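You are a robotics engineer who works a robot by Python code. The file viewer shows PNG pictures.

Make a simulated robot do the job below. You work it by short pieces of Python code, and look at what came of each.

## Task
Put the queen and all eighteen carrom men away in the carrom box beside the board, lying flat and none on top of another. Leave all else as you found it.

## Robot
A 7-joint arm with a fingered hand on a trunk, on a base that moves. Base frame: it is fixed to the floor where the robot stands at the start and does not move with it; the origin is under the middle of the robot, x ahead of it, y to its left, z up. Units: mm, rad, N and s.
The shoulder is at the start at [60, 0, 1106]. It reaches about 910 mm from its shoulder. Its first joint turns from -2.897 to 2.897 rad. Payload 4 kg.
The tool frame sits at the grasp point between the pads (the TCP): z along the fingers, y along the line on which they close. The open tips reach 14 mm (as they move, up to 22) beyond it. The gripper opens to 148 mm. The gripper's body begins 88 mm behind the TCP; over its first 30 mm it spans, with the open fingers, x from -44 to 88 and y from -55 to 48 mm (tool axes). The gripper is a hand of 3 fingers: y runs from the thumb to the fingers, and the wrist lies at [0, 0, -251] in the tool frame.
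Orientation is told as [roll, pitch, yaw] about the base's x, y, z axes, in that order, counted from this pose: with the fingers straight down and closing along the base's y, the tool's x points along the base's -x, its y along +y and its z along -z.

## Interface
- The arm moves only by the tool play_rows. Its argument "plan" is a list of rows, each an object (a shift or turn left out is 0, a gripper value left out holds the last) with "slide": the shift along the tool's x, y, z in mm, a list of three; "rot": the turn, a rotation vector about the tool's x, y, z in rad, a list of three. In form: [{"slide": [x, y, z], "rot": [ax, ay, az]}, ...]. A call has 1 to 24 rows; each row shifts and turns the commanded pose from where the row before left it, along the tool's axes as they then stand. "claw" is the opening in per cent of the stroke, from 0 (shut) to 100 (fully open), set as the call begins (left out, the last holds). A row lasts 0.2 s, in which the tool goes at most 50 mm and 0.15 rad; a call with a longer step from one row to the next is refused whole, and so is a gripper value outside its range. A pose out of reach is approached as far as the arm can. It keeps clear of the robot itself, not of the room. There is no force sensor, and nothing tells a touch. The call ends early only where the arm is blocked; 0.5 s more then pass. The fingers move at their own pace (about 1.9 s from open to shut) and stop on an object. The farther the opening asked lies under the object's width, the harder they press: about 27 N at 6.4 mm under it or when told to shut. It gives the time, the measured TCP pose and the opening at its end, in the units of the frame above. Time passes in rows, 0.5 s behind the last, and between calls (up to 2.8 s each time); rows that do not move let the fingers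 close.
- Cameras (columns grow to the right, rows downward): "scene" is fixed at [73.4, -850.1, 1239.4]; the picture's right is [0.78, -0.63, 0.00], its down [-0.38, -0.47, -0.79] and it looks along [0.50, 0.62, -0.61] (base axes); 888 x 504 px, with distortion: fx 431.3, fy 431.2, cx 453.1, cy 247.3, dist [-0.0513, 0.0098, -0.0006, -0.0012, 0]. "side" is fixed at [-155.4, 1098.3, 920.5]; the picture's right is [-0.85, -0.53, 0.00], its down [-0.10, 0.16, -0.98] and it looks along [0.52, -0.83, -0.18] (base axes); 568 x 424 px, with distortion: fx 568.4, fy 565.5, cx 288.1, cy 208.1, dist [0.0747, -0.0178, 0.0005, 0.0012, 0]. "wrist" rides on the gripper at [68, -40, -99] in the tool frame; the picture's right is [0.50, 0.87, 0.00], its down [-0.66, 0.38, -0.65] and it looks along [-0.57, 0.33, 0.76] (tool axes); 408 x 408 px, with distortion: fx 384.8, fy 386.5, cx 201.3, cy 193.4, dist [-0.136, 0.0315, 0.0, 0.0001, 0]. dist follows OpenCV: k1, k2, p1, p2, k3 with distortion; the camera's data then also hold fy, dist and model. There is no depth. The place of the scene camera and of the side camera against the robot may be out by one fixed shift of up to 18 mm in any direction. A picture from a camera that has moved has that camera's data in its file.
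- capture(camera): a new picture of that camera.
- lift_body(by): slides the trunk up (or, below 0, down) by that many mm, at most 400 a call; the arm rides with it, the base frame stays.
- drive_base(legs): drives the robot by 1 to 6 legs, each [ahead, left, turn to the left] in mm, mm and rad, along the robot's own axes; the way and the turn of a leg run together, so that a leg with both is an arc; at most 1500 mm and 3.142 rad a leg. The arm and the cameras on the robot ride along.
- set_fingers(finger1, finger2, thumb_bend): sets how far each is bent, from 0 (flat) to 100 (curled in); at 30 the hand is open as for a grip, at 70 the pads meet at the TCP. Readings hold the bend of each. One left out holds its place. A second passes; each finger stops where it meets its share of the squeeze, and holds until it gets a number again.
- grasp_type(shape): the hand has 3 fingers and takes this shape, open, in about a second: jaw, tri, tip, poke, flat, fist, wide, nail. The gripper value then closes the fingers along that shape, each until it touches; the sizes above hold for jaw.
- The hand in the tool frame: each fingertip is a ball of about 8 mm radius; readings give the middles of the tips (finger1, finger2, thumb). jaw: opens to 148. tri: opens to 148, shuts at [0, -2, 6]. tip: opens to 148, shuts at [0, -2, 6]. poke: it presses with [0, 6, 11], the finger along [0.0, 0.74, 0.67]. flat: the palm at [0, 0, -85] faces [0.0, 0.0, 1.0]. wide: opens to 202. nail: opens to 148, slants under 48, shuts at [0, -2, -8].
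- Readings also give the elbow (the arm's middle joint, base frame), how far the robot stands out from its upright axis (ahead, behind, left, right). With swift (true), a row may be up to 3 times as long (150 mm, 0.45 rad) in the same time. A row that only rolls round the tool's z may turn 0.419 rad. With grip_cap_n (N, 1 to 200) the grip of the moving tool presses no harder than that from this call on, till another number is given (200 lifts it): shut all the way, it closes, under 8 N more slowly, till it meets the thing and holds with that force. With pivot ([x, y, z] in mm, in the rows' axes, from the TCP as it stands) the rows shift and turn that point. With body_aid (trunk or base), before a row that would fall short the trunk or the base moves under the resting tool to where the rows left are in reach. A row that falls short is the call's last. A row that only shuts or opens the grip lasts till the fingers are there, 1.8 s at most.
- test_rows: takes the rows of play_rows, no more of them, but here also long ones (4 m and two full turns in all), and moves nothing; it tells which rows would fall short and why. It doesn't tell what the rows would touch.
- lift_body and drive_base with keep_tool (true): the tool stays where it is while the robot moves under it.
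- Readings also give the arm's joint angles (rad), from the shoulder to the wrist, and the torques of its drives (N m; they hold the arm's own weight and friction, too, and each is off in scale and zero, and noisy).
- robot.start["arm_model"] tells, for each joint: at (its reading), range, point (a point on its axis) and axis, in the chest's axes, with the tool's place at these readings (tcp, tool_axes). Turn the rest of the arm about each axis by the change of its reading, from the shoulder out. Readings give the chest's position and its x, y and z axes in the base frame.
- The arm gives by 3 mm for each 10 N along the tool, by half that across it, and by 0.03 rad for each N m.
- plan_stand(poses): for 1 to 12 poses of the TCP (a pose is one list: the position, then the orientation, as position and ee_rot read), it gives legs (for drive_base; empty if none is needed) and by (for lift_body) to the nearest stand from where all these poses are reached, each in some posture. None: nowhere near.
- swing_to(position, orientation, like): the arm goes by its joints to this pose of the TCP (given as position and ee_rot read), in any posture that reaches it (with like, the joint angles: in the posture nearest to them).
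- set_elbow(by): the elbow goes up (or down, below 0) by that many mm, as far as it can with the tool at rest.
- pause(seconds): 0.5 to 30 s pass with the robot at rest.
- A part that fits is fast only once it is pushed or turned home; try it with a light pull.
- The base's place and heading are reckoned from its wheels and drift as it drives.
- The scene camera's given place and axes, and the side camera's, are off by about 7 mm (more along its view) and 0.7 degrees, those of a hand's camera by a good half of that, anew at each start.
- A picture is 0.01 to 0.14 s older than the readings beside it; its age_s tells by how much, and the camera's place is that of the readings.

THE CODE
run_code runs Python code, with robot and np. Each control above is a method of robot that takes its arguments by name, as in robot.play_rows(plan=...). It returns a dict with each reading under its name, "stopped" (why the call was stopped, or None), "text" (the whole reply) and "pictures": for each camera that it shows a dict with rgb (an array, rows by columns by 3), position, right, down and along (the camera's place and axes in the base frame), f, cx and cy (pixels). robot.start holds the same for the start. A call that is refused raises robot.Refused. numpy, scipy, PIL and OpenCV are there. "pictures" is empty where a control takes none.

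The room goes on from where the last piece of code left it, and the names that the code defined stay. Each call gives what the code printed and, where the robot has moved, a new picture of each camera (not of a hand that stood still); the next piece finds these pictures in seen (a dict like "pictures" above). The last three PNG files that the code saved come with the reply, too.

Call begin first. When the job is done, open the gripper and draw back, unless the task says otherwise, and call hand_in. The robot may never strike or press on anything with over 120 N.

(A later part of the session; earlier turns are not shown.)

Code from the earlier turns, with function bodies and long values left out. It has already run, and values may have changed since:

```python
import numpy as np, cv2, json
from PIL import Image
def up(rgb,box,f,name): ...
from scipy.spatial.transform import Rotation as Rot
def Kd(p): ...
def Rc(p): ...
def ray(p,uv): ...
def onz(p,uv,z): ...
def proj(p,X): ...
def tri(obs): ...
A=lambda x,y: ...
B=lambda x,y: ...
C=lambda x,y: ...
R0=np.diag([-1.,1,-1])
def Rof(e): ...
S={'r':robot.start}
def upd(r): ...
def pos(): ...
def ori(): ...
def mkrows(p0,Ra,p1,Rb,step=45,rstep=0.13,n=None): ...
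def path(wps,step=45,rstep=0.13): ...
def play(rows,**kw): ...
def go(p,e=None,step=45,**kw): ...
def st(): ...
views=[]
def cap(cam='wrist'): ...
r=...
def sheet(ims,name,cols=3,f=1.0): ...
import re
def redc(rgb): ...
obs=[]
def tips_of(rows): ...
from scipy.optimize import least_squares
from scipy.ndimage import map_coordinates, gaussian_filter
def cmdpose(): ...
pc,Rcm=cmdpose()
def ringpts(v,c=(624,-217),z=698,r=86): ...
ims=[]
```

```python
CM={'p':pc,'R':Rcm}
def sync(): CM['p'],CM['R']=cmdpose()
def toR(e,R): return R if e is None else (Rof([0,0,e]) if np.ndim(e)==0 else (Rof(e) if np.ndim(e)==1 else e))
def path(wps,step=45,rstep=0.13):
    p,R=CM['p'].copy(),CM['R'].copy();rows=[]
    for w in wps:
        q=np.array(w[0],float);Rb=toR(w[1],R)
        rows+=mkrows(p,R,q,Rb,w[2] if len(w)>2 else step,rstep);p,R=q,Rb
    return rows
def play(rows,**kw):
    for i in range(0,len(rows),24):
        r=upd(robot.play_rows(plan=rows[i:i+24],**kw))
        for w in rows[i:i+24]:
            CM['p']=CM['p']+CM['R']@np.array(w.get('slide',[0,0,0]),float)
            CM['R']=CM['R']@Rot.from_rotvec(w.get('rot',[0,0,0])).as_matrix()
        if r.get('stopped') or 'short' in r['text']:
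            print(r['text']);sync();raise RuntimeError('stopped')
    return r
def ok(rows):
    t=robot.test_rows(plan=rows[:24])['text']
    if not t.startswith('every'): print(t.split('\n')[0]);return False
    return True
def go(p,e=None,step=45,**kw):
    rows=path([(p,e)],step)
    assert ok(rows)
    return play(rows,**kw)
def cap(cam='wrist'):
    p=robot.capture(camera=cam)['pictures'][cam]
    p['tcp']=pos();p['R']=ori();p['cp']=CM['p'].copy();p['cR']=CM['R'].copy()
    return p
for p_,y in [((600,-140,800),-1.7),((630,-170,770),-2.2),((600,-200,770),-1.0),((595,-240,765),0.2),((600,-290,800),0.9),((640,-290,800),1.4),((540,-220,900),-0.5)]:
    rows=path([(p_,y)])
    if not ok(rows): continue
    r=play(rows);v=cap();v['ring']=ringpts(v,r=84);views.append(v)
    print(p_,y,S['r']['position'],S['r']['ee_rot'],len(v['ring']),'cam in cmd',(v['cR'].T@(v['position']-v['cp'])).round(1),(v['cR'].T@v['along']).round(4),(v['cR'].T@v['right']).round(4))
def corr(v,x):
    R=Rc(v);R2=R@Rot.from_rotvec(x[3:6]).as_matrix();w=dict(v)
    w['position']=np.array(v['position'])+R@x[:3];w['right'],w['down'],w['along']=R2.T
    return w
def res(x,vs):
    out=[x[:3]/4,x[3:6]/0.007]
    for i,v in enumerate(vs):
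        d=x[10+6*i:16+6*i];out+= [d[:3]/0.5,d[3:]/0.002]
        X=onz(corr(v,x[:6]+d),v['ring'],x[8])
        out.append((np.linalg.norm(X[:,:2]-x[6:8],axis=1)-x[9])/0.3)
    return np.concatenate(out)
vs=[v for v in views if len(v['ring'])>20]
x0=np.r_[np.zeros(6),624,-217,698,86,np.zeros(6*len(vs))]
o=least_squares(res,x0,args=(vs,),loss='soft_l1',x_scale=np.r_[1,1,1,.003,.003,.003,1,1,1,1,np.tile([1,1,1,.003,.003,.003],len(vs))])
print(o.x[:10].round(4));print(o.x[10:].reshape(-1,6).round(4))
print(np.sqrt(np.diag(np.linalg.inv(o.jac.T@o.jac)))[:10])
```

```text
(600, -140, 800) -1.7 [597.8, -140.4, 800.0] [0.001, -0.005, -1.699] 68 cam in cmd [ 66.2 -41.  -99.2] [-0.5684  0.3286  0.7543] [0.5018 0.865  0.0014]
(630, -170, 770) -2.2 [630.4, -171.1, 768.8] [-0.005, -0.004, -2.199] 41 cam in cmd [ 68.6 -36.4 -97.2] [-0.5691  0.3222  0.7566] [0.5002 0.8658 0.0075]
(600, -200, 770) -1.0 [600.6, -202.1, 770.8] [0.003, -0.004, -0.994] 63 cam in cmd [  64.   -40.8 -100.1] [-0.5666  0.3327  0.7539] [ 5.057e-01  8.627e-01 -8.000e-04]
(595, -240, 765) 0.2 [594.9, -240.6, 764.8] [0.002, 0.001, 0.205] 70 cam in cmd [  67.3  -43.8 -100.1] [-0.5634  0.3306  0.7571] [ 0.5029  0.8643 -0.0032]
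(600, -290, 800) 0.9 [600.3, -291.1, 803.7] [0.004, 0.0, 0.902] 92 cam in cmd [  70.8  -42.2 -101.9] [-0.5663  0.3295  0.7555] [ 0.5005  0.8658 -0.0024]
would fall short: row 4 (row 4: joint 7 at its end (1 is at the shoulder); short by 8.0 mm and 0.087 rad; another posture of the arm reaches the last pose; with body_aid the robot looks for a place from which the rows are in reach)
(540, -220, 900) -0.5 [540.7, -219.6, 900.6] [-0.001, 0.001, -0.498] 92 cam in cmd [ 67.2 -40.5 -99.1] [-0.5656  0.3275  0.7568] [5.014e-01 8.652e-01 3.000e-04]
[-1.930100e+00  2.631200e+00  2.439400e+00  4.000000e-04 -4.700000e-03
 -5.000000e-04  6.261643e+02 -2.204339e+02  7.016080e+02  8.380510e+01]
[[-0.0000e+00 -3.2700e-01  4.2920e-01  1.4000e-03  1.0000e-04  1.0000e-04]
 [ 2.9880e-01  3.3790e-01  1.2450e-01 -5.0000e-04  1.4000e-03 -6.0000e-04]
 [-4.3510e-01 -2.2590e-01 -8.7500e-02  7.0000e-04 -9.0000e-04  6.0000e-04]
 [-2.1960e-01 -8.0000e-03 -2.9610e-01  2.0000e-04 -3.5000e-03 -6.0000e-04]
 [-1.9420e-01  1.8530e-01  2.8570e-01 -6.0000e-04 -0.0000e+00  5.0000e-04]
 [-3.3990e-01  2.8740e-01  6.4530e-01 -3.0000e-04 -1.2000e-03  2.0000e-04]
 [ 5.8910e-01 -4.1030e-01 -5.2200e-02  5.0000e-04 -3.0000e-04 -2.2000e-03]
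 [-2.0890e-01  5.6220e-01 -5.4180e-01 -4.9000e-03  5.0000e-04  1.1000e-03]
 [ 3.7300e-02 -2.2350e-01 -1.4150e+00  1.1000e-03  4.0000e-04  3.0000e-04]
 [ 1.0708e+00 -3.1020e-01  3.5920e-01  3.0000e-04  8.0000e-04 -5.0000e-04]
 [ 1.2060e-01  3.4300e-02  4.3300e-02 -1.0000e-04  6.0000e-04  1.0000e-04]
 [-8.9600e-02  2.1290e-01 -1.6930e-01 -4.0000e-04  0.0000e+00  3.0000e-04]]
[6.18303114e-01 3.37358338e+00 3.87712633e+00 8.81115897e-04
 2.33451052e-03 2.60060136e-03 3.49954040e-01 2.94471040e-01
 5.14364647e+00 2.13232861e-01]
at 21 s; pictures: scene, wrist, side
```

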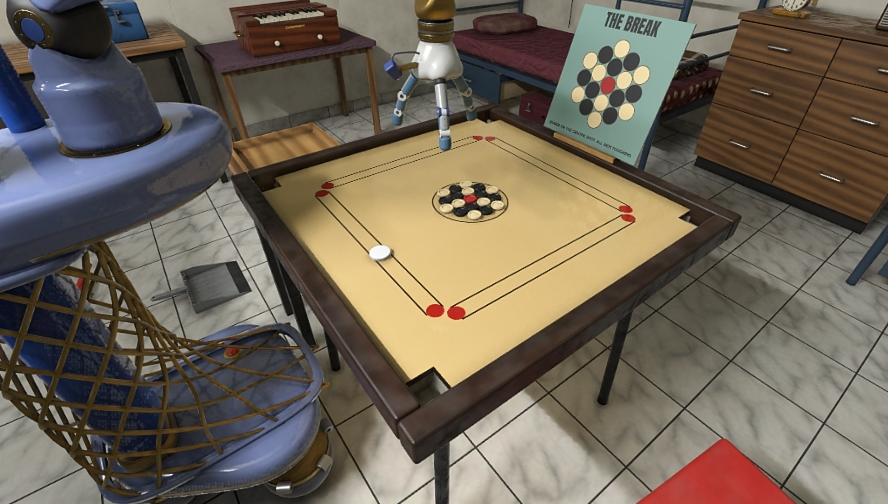

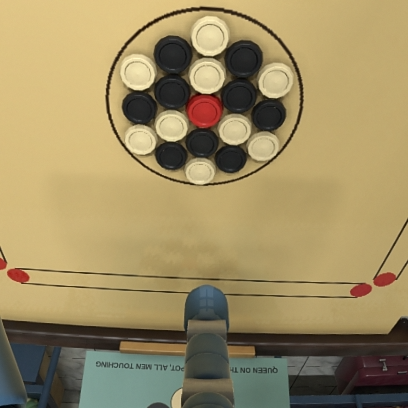

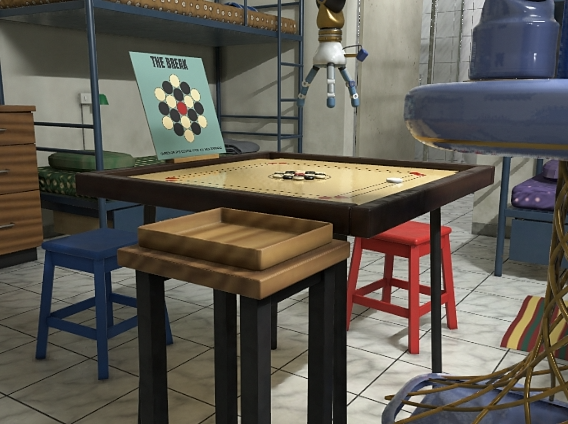

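```python
XC=o.x[:6].copy()
def cw():
    return corr(cap('wrist'),XC)
bv=[]
go((450,50,880),0.0);st();bv.append(cw())
for p_,y in [((350,230,860),0.2),((400,260,820),0.9),((340,330,820),-0.4)]:
    rows=path([(p_,y)])
    if not ok(rows): continue
    play(rows);st();bv.append(cw())
sheet([v['rgb'] for v in bv],'a.png',2,2)
```

```text
{'time': 23.4, 'position': [446.7, 54.6, 879.3], 'ee_rot': [0.001, 0.001, 0.001], 'finger_gap': 147.9, 'joint angles': [0.284, 0.543, 0.501, 2.105, -0.454, 0.6, -1.037], 'joint torques': [-0.94, -12.83, 1.78, -4.8, -0.02, -0.07, 0.2], 'chest position': [0.7, -0.4, 1105.7], 'robot x, y, heading': [1.7, -0.3, 0.001]}
{'time': 24.9, 'position': [348.6, 233.7, 861.4], 'ee_rot': [0.001, -0.002, 0.2], 'finger_gap': 147.9, 'joint angles': [-0.227, 0.56, 0.525, 2.176, -0.555, 0.534, -0.599], 'joint torques': [-0.34, -12.92, 1.88, -3.91, 0.0, 0.01, 0.12], 'chest position': [0.9, -0.4, 1105.2], 'robot x, y, heading': [1.7, -0.3, 0.001]}
{'time': 26.4, 'position': [402.7, 259.1, 818.6], 'ee_rot': [0.004, -0.001, 0.905], 'finger_gap': 147.9, 'joint angles': [-0.159, 0.815, 0.614, 1.951, -0.785, 0.63, -1.189], 'joint torques': [-1.29, -15.65, 3.21, -3.96, -0.14, -0.01, 0.18], 'chest position': [0.9, -0.1, 1105.2], 'robot x, y, heading': [1.7, -0.3, 0.001]}
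{'time': 29.4, 'position': [338.0, 329.2, 819.0], 'ee_rot': [0.001, 0.0, -0.402], 'finger_gap': 147.9, 'joint angles': [-0.623, 0.731, 0.305, 1.943, -0.408, 0.527, 0.042], 'joint torques': [-1.17, -15.69, 2.05, -4.17, -0.08, 0.0, 0.15], 'chest position': [0.7, -0.1, 1105.2], 'robot x, y, heading': [1.7, -0.3, 0.001]}
at 29 s; pictures: scene, wrist, side, a.png
```

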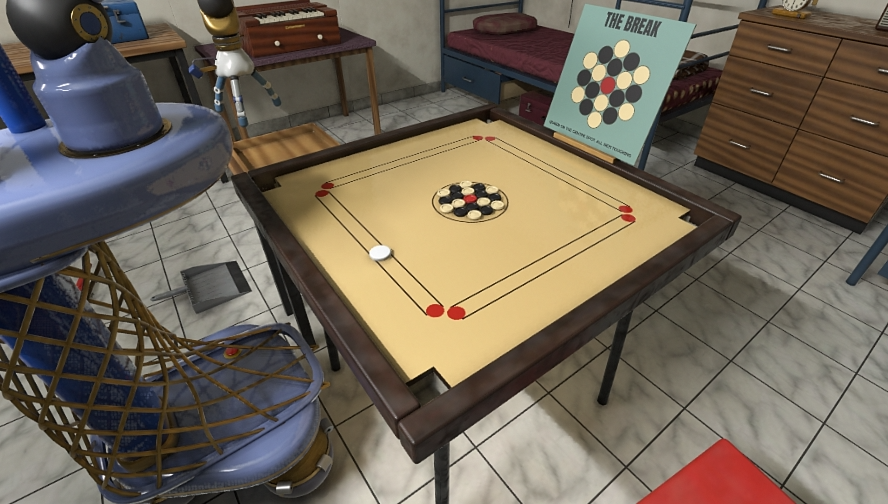

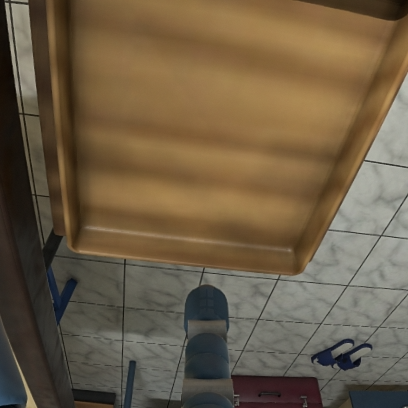

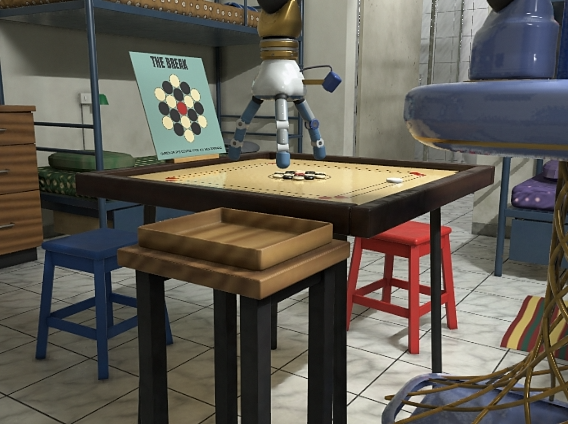

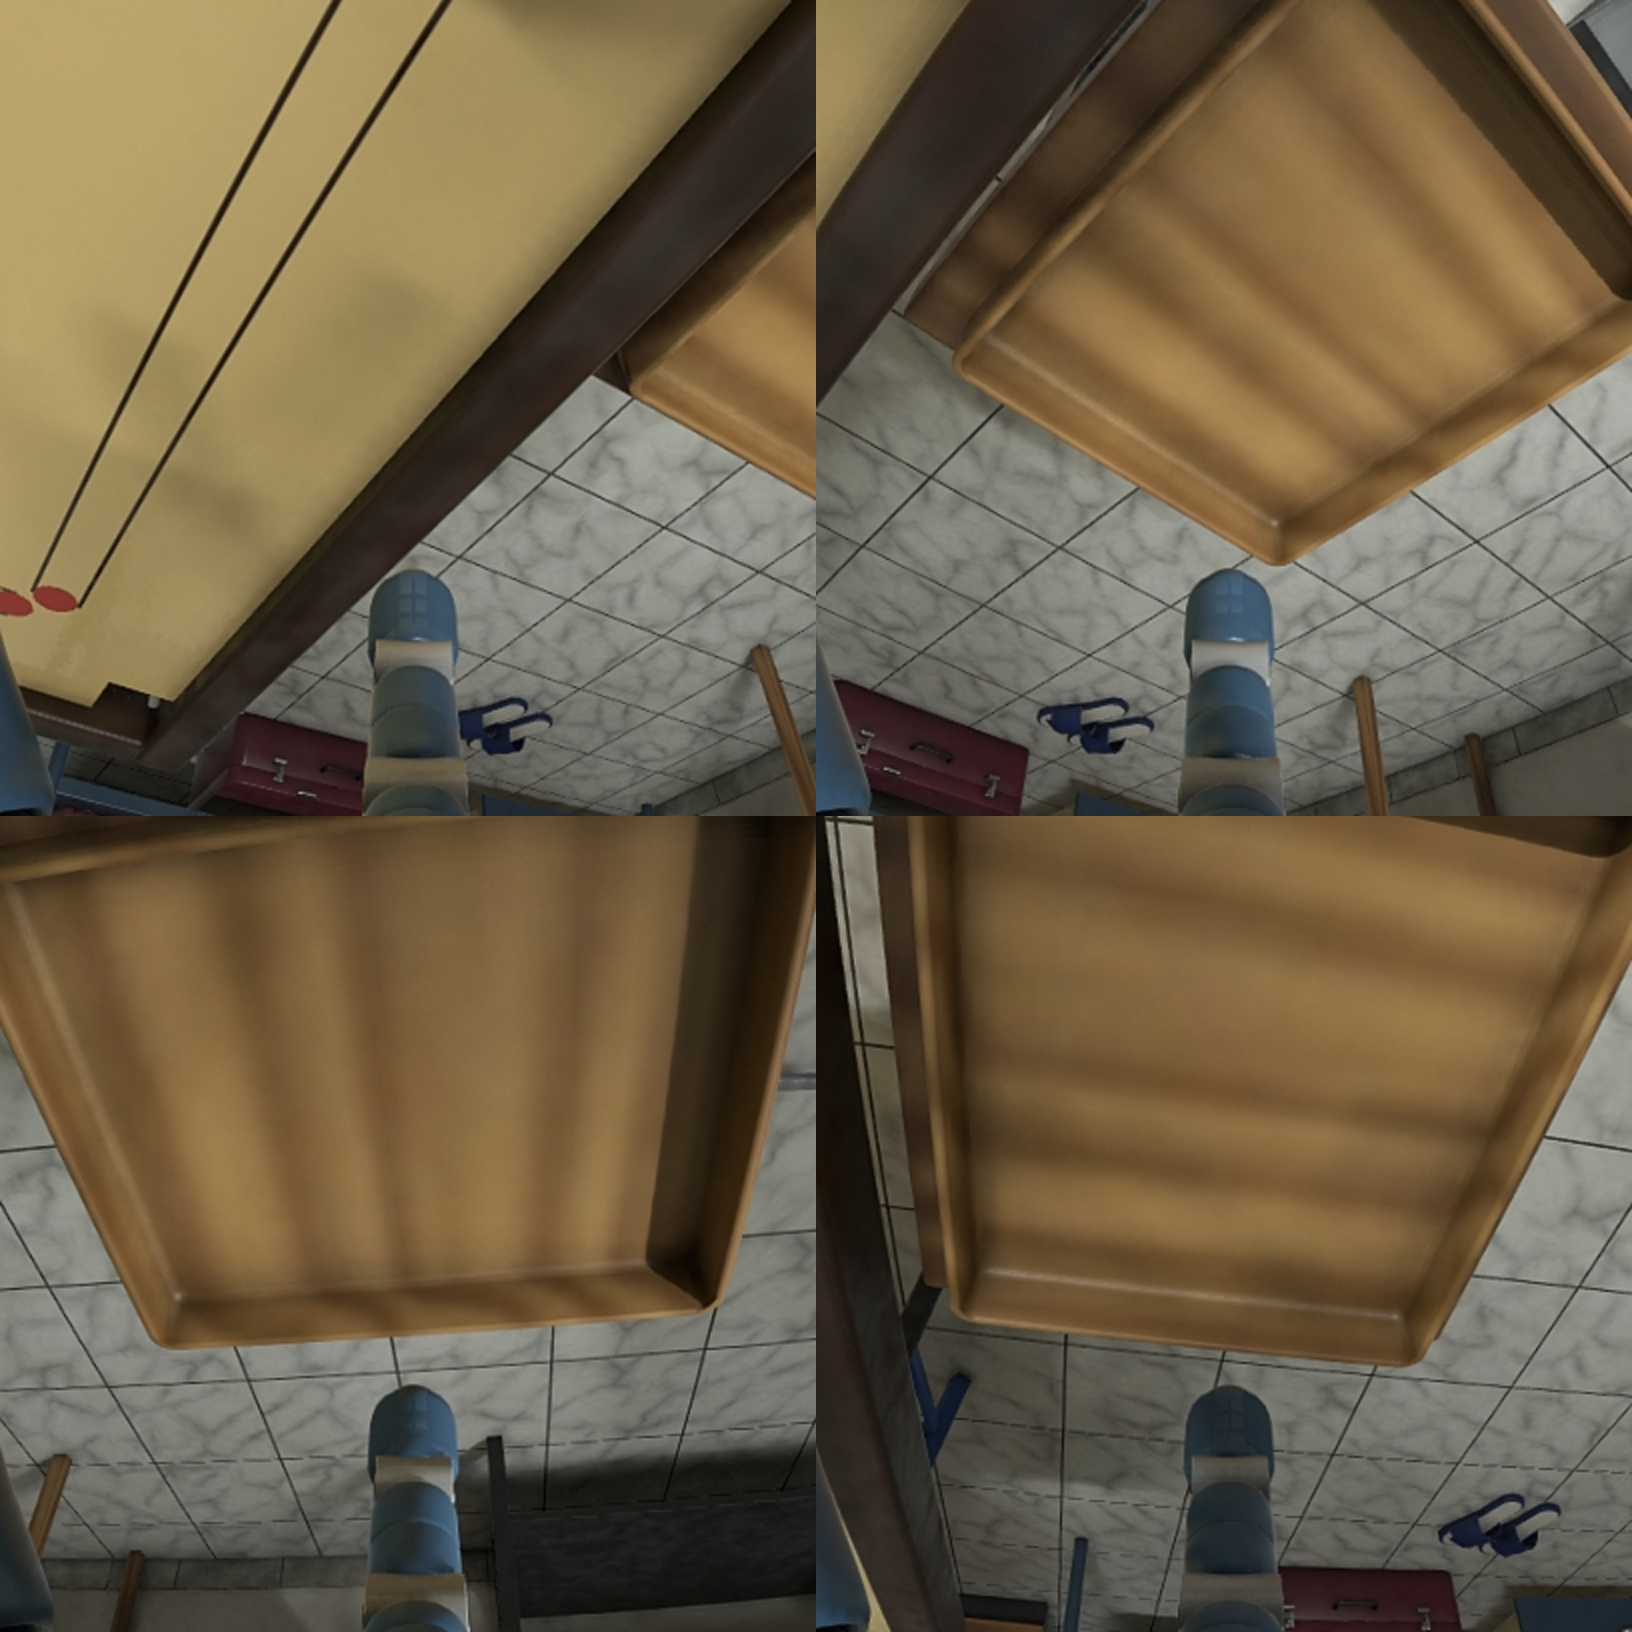

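```python
def sp(i,x,y): return (bv[i],((x-816*(i%2)+.5)/2-.5,(y-816*(i//2)+.5)/2-.5))
print('FL rim',tri([sp(1,1279,563),sp(2,163,1346),sp(3,1418,1363)]))
print('FL floor',tri([sp(1,1277,522),sp(2,178,1295),sp(3,1398,1315)]))
print('FR rim',tri([sp(1,955,366),sp(3,957,1316),sp(0,631,393)]))
print('FR floor',tri([sp(1,978,338),sp(2,10,885),sp(3,982,1270)]))
print('NL floor',tri([sp(1,1603,297),sp(2,647,1262),sp(3,1607,856)]))
for z in (700,705): print(onz(*sp(2,719,1306),z))
for z in (668,672): print(onz(*sp(1,1380,10),z),onz(*sp(2,695,830),z),onz(*sp(3,960,830),z))
```

```text
FL rim (array([546.8, 448.2, 692.5]), [[0.8, 0.6], [-0.5, -0.5], [-0.5, -0.4]])
FL floor (array([541.9, 441.7, 667.5]), [[-0.3, -0.2], [0.2, 0.2], [0.2, 0.0]])
FR rim (array([537.7, 232.5, 696. ]), [[-1.0, 0.6], [0.9, 1.1], [0.5, -1.9]])
FR floor (array([530.4, 238.7, 674.5]), [[2.9, -1.0], [-2.0, -2.7], [-0.1, 2.0]])
NL floor (array([319.2, 450.5, 665.6]), [[6.0, -0.5], [-2.5, -1.2], [-4.1, 3.0]])
[293.2147683  448.23210368 700.        ]
[295.51111732 442.13424175 705.        ]
[310.86544642 271.18329086 668.        ] [312.12579871 258.25709612 668.        ] [335.39987469 243.94057339 668.        ]
[310.62733096 269.94807761 672.        ] [313.42318551 257.05624985 672.        ] [334.25479512 245.12976528 672.        ]
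at 29 s; pictures: none, as the robot has not moved
```

```python
def ortho(v,x0,x1,y0,y1,z,s=3):
    # image: up = +x, left = +y
    xs=x1-(np.arange(int((x1-x0)*s))+.5)/s; ys=y1-(np.arange(int((y1-y0)*s))+.5)/s
    X,Y=np.meshgrid(xs,ys,indexing='ij')
    Pc=(np.stack([X,Y,np.full_like(X,z)],-1)-np.array(v['position']))@Rc(v)
    a=Pc[...,0]/Pc[...,2];b=Pc[...,1]/Pc[...,2];r2=a*a+b*b;k1,k2,p1,p2,_=v['dist']
    f=1+k1*r2+k2*r2*r2
    u=v['f']*(a*f+2*p1*a*b+p2*(r2+2*a*a))+v['cx'];w=v['fy']*(b*f+p1*(r2+2*b*b)+2*p2*a*b)+v['cy']
    bad=(Pc[...,2]<10)|(r2>1.6);u[bad]=-10
    return cv2.remap(v['rgb'],u.astype(np.float32),w.astype(np.float32),cv2.INTER_CUBIC)
def grid(im,x0,x1,y0,y1,s=3,d=50):
    im=im.copy()
    for x in range(int(np.ceil(x0/d)*d),int(x1),d):
        r=int((x1-x)*s);im[max(r,0):r+1,::4]=(0,255,255);cv2.putText(im,str(x),(2,r-2),0,0.4,(255,255,255),1)
    for y in range(int(np.ceil(y0/d)*d),int(y1),d):
        c=int((y1-y)*s);im[::4,max(c,0):c+1]=(0,255,255);cv2.putText(im,str(y),(c+2,12),0,0.4,(255,255,255),1)
    return im
go((290,330,880),-0.55);bv.append(cw())
bx=(270,580,200,490)
sheet([grid(ortho(v,*bx,z,1.9),*bx,1.9) for z in (665,694) for v in (bv[1],bv[2],bv[4])],'a.png',3)
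r=play([{'slide':[0,0,0]}],claw=29);print(r['text'])
a=cap('side');b=cap('wrist')
r=play([{'slide':[0,0,0]}],claw=21);print(r['finger_gap'],r['fingertips'],r['bend'])
a2=cap('side');b2=cap('wrist')
r=play([{'slide':[0,0,0]}],claw=0);print(r['finger_gap'],r['fingertips'],r['bend'])
a3=cap('side');b3=cap('wrist')
sheet([cv2.resize(k['rgb'][20:156,250:386],(408,408),interpolation=cv2.INTER_CUBIC) for k in(a,a2,a3)]+[k['rgb'] for k in (b,b2,b3)],'b.png',3,1.2)
```

```text
time: 32.9
position: [289.8, 330.2, 880.5]
ee_rot: [-0.002, -0.002, -0.546]
finger_gap: 37.5
shape: nail
bend: [68.0, 68.0, 52.0]
fingertips: [[19.6, 12.2, -10.8], [-20.3, 12.3, -9.8], [0.0, -28.1, -7.4]]
joint angles: [-0.681, 0.531, 0.335, 2.056, -0.302, 0.602, 0.201]
joint torques: [-0.73, -13.5, 1.55, -4.77, 0.02, 0.04, 0.15]
elbow: [208.6, 132.1, 1376.1]
joints allow a turn about the tool's z of: [4.014, -3.84]
trunk travel left (down, up): [-541.0, 49.0]
robot x, y, heading: [1.7, -0.3, 0.001]
stands out: [366.0, 285.0, 401.0, 261.0]
chest position: [-0.5, 0.8, 1104.8]
chest axes: [[1.0, 0.0, 0.0], [0.0, 1.0, -0.0002], [0.0, 0.0002, 1.0]]
29.7 [[18.6, 10.8, -8.9], [-18.8, 10.5, -8.5], [0.4, -23.9, -9.3]] [67.0, 67.0, 54.0]
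0.0 [[6.2, 4.4, -9.1], [-6.6, 3.9, -7.3], [-0.3, -6.2, -8.2]] [75.0, 75.0, 65.0]
at 36 s; pictures: scene, wrist, side, a.png, b.png
```

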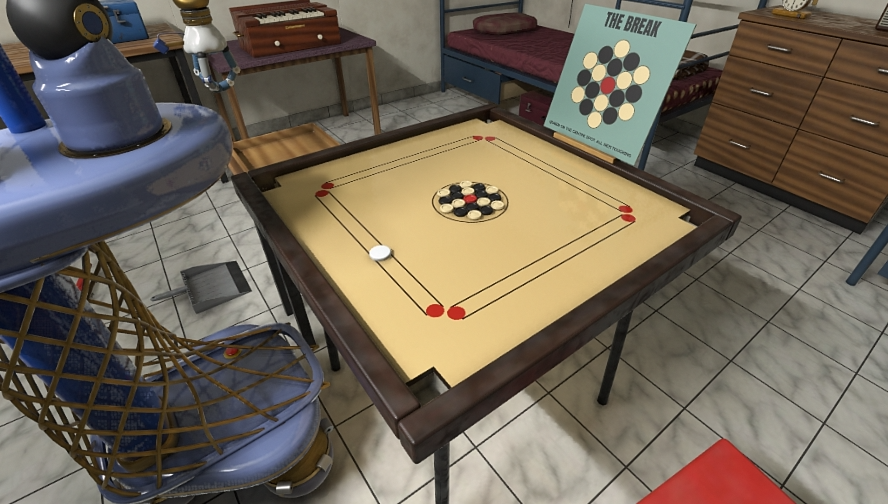

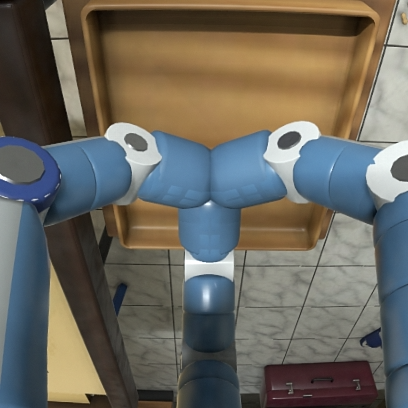

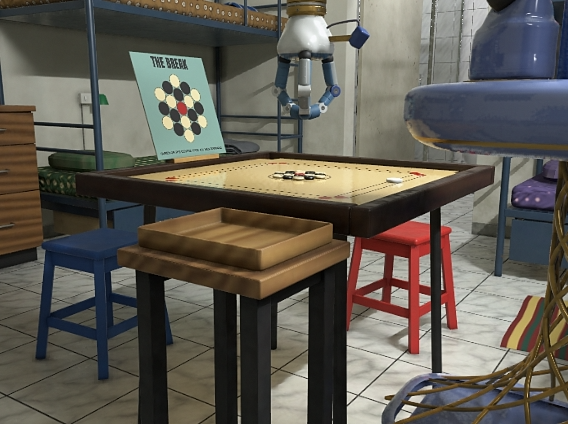

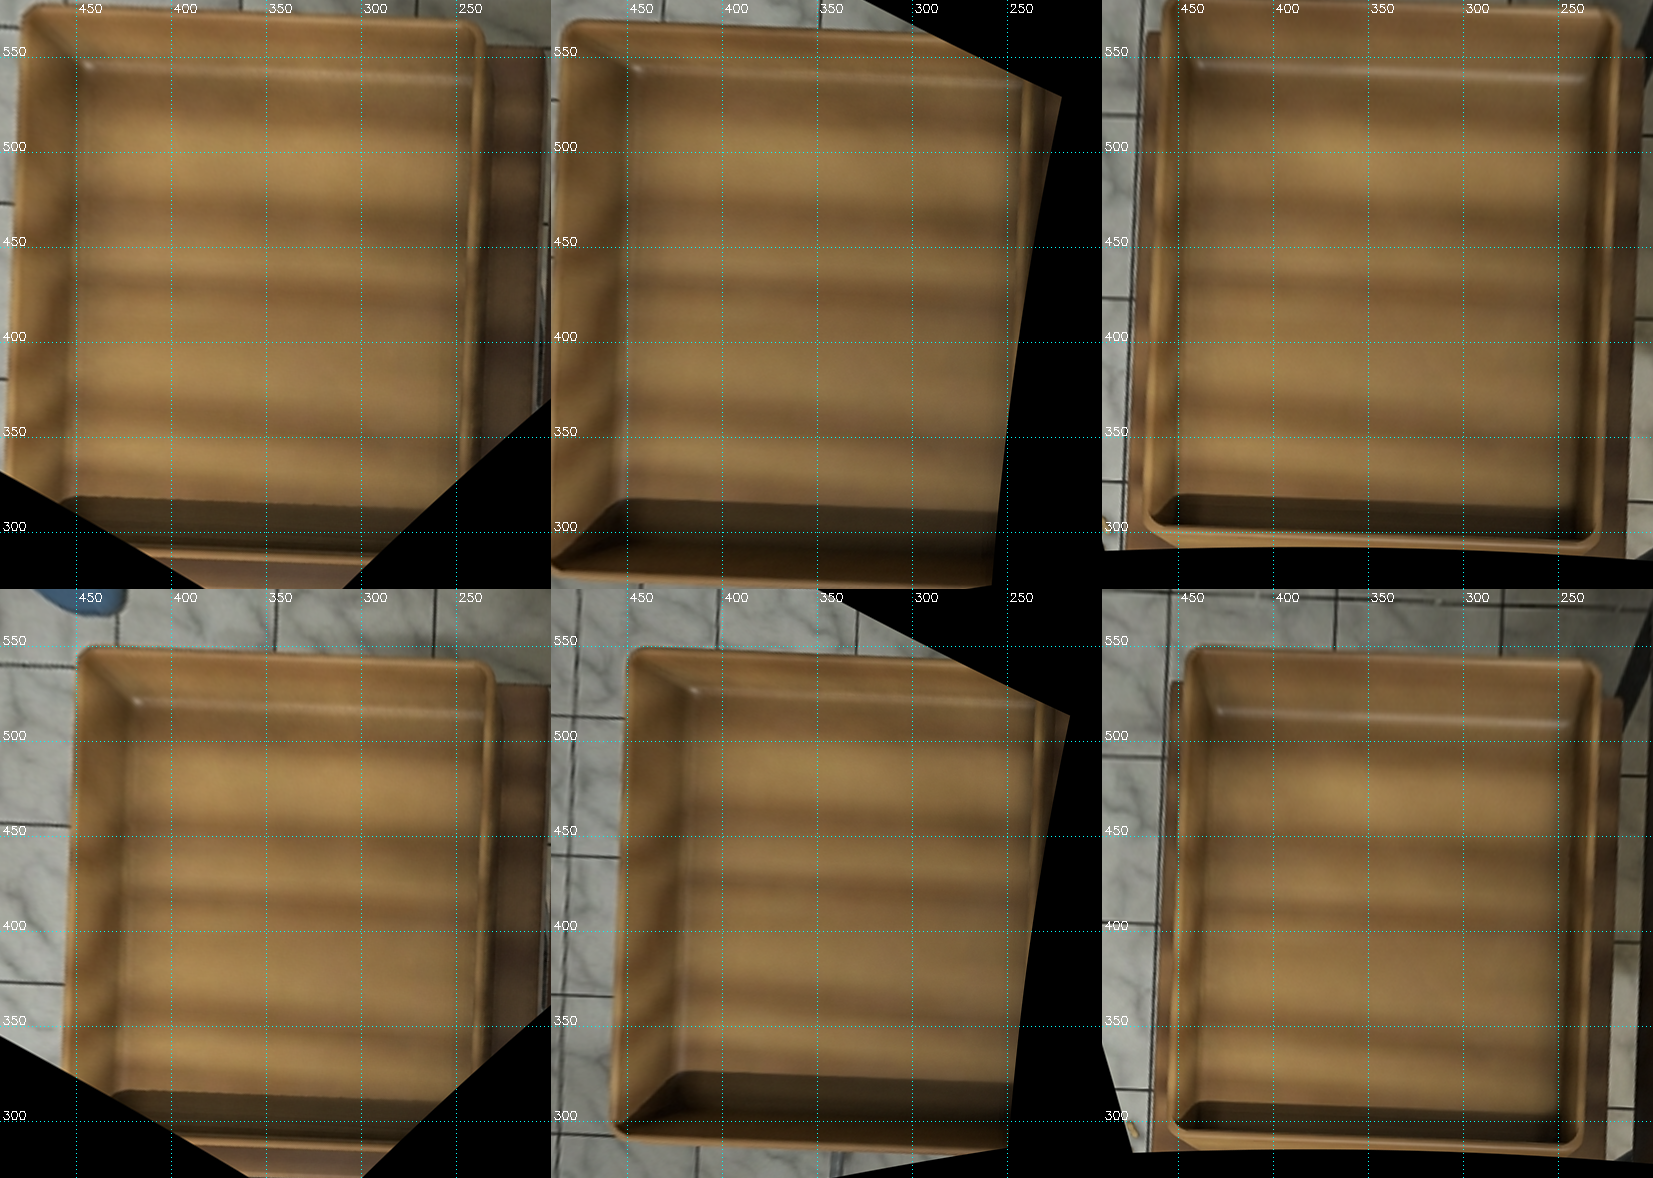

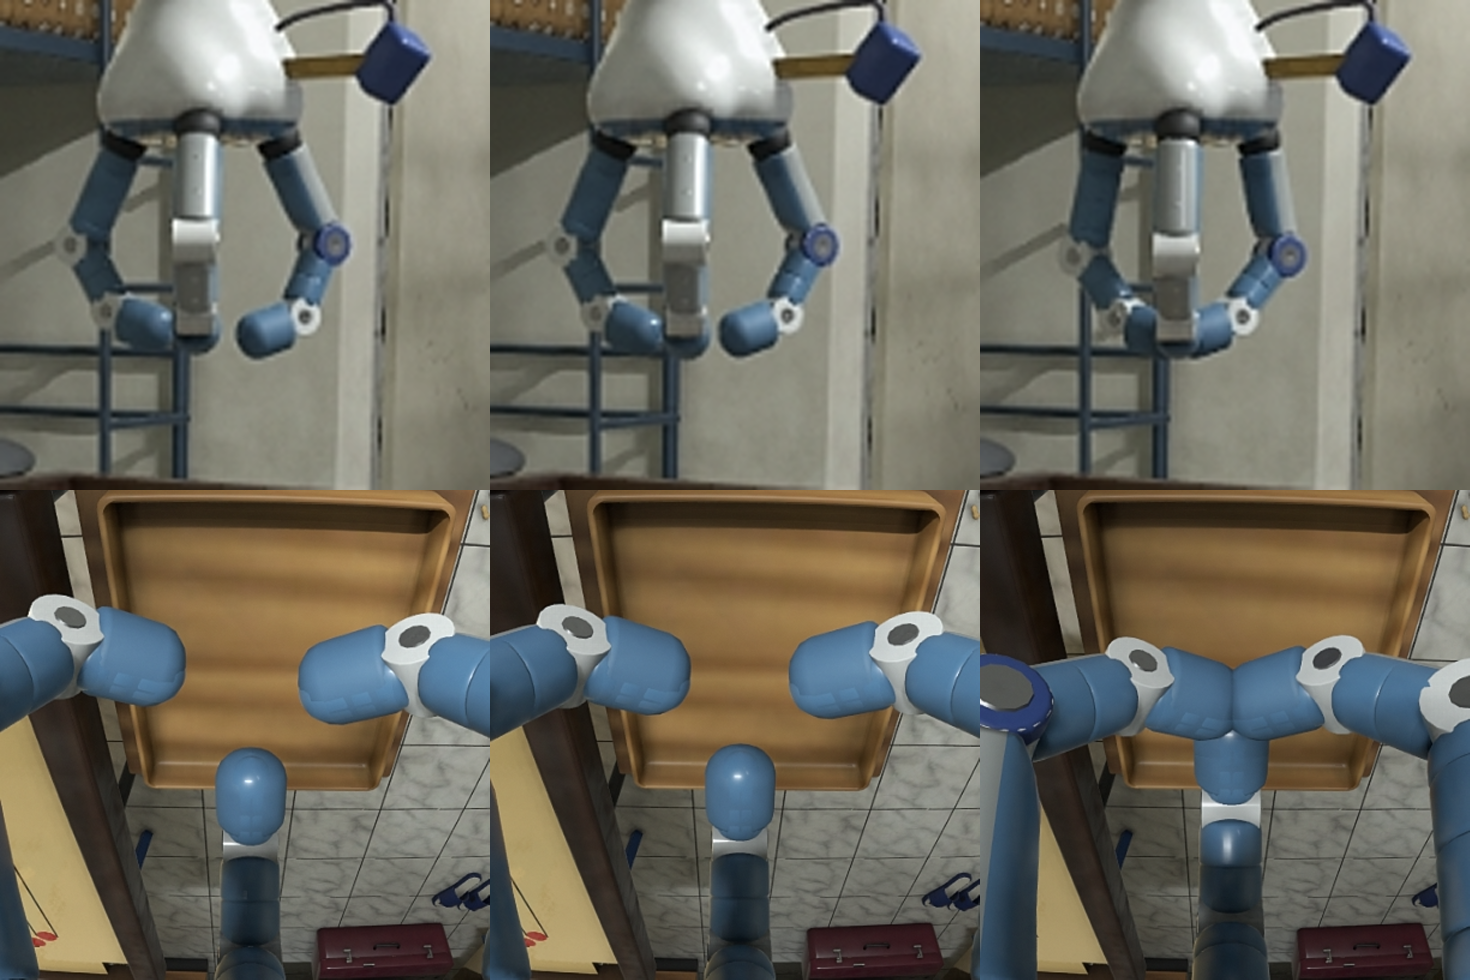

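```python
ims=[];ims2=[]
def snap():
    a=cap('side');b=cap('wrist')
    ims.append(cv2.resize(a['rgb'][20:156,240:376],(408,408),interpolation=cv2.INTER_CUBIC));ims2.append(b['rgb'])
    r=S['r'];print(r['shape'],r['finger_gap'],r['fingertips'],r['bend'])
Z=[{'slide':[0,0,0]}]
upd(robot.grasp_type(shape='tip'))
play(Z*3,claw=28);snap()
play(Z*3,claw=0);snap()
upd(robot.grasp_type(shape='poke'));snap()
upd(robot.grasp_type(shape='tri'));play(Z*8,claw=21);snap()
sheet(ims+ims2,'b.png',4,1.0)
```

```text
tip 40.6 [[25.4, 14.2, 6.3], [-25.9, 14.0, 5.6], [0.8, -28.7, 6.0]] [59.0, 59.0, 59.0]
tip 0.1 [[5.5, 3.5, 5.3], [-5.1, 4.5, 6.1], [-0.7, -4.8, 6.7]] [71.0, 71.0, 70.0]
poke 0.1 [[16.1, 9.5, -31.2], [-14.5, 7.6, -28.4], [0.3, 5.1, 5.1]] [78.0, 77.0, 93.0]
tri 29.6 [[19.9, 11.8, 6.2], [-19.9, 12.0, 5.6], [0.1, -23.0, 6.0]] [62.0, 62.0, 62.0]
at 48 s; pictures: scene, wrist, side, b.png
```

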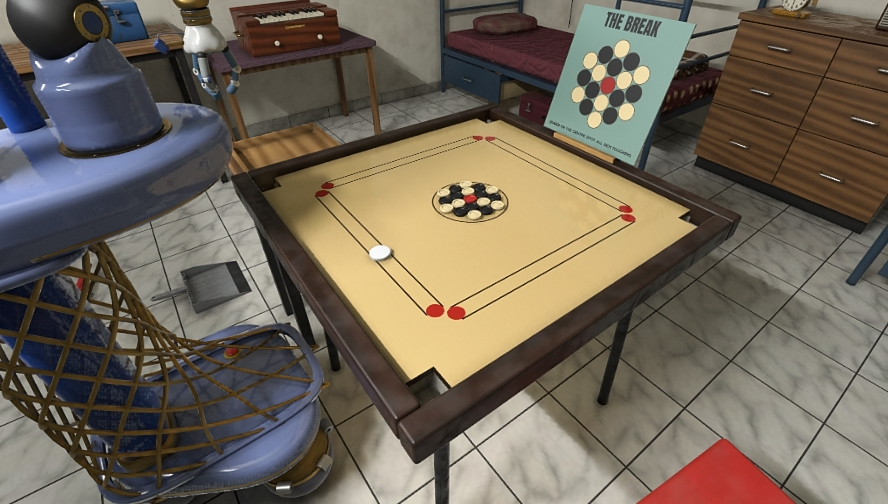

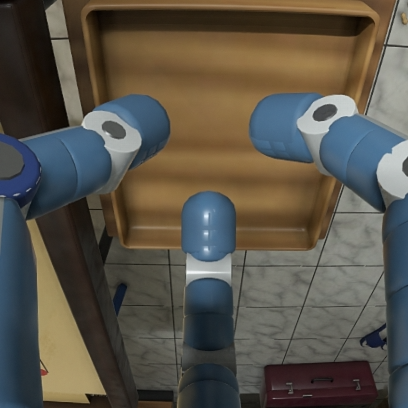

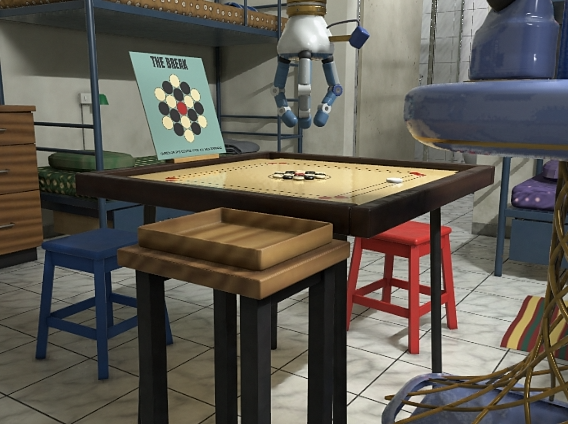

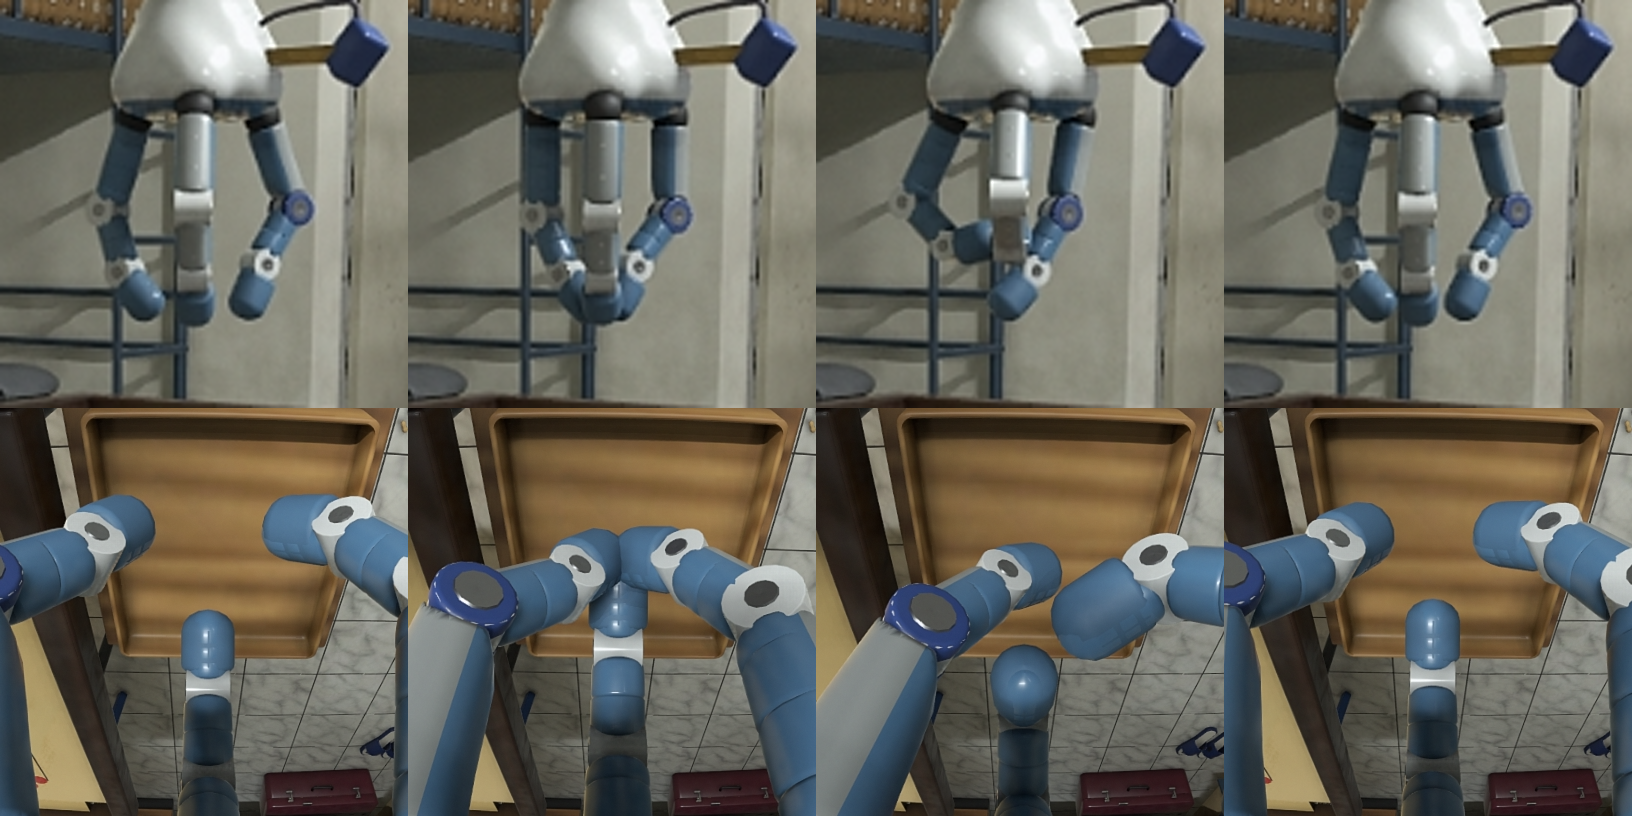

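```python
allv=views+bv
MT=np.mean([v['R'].T@(v['position']-v['tcp']) for v in views],0)
MR=Rot.from_matrix([v['R'].T@Rc(v) for v in views]).mean().as_matrix()
print(MT,MR.T)
MR=np.array([[.5,.8660,0],[-.6550,.3782,-.6542],[-.5665,.3271,.7564]]).T
U,_,Vt=np.linalg.svd(MR);MR=U@Vt
def cw():
    v=cap('wrist');R=Rc(v)@MR.T;w=corr(v,XC);w['tR']=R;w['tp']=np.array(v['position'])-R@MT
    return w
upd(robot.grasp_type(shape='poke'))
play(path([((450,50,830),-0.5),((520,-110,800),-0.5),((520,-110,735),-0.5,25)]))
for z in range(724,709,-1):
    play(path([((520,-110,z),-0.5)]));v=cw();r=S['r']
    print(z,r['position'],v['tp'].round(1),r['fingertips'][2],r['joint torques'])
    if v['tp'][2]-z>3.5 or r['fingertips'][2][2]<2.5: break
go((520,-110,735))
```

```text
[ 68.43896584 -40.27164952 -99.47568219] [[ 4.99559822e-01  8.66279387e-01  9.13604851e-05]
 [-6.55340457e-01  3.77986032e-01 -6.53953702e-01]
 [-5.66541145e-01  3.26629123e-01  7.56534564e-01]]
724 [518.7, -109.9, 723.9] [ 520.5 -111.5  722.5] [0.3, 0.0, 6.6] [-1.02, -18.91, 1.09, -4.24, -0.09, -0.11, 0.15]
723 [520.5, -111.0, 722.9] [ 519.4 -111.7  721.7] [0.3, 0.0, 6.6] [-0.57, -18.75, 1.61, -4.26, -0.07, -0.11, 0.16]
722 [520.6, -111.1, 722.6] [ 519.5 -111.7  721.4] [0.3, 0.0, 6.6] [-0.95, -17.86, 1.72, -4.09, -0.07, -0.03, 0.2]
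721 [517.9, -109.2, 720.8] [ 519.  -110.2  720.4] [0.3, 0.0, 6.6] [-1.19, -17.81, 1.48, -3.96, -0.04, -0.06, 0.09]
720 [519.5, -110.1, 719.3] [ 518.9 -110.6  719.4] [0.3, 0.0, 6.6] [-0.73, -17.65, 1.85, -4.15, -0.07, -0.07, 0.16]
719 [520.2, -109.4, 717.3] [ 520.8 -109.6  718.1] [0.3, 0.0, 6.6] [-0.92, -18.08, 1.29, -4.11, -0.02, -0.01, 0.15]
718 [518.9, -109.4, 717.6] [ 520.1 -110.1  716.6] [0.3, 0.0, 6.6] [-1.0, -18.13, 1.65, -4.08, -0.08, -0.05, 0.13]
717 [519.0, -109.4, 717.5] [ 520.1 -110.1  716.5] [0.3, 0.0, 6.6] [-0.65, -17.87, 1.51, -4.37, -0.03, -0.09, 0.07]
716 [519.7, -109.8, 716.0] [ 520.4 -110.2  716.4] [0.3, 0.0, 6.6] [-0.67, -18.55, 1.35, -3.79, -0.03, -0.06, 0.11]
715 [519.8, -110.1, 714.8] [ 521.1 -110.8  716. ] [-0.5, 0.4, 6.8] [-0.43, -17.34, 1.14, -3.25, -0.03, 0.0, 0.14]
714 [519.7, -110.2, 714.7] [ 521.1 -111.   715.8] [-0.5, 0.4, 6.8] [-1.1, -16.18, 1.51, -3.41, 0.05, -0.09, 0.09]
713 [519.4, -110.5, 714.3] [ 519.  -110.9  713.7] [-0.5, 0.5, 5.1] [-1.86, -15.07, 1.88, -2.09, 0.16, 0.16, 0.14]
712 [518.2, -110.1, 713.9] [ 519.1 -110.9  713.5] [-0.5, 0.5, 5.1] [-1.92, -15.24, 2.58, -2.71, 0.17, -0.38, 0.07]
711 [518.3, -109.9, 713.7] [ 519.2 -110.8  713.3] [-0.5, 0.5, 5.1] [-1.97, -13.76, 2.44, -2.51, 0.18, -0.63, 0.2]
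710 [518.3, -110.0, 714.1] [ 519.1 -110.8  713.7] [-0.5, 0.5, 5.1] [-1.95, -13.44, 2.27, -2.66, 0.15, -0.64, 0.17]
at 61 s; pictures: scene, wrist, side
```

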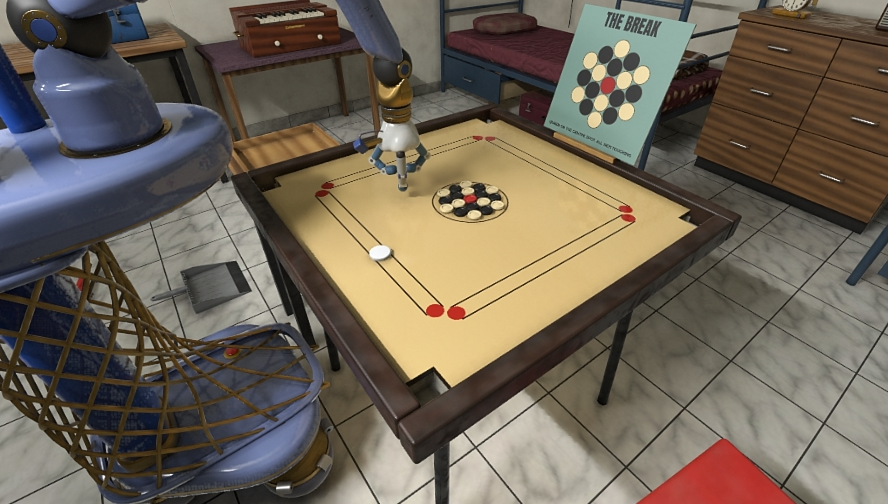

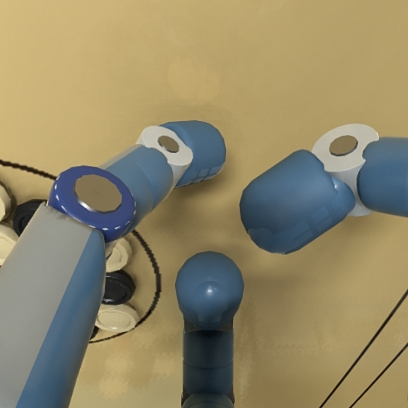

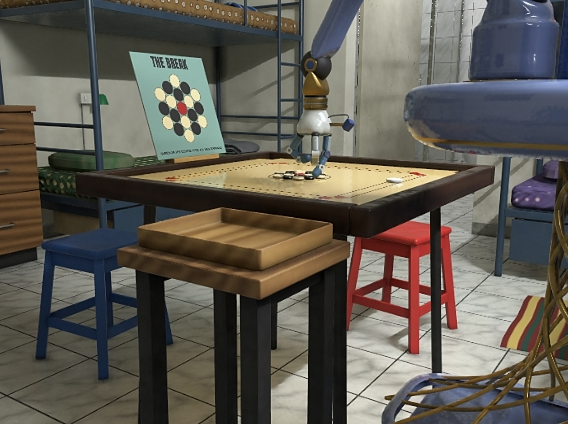

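```python
ZB=700.5; ZBC=701.6
cb=(526,726,-320,-120)
vv=[corr(views[i],XC) for i in (4,-1,3,8)]
sheet([grid(ortho(v,*cb,ZBC+8,4),*cb,4) for v in vv],'a.png',2)
```

```text
at 61 s; pictures: a.png
```

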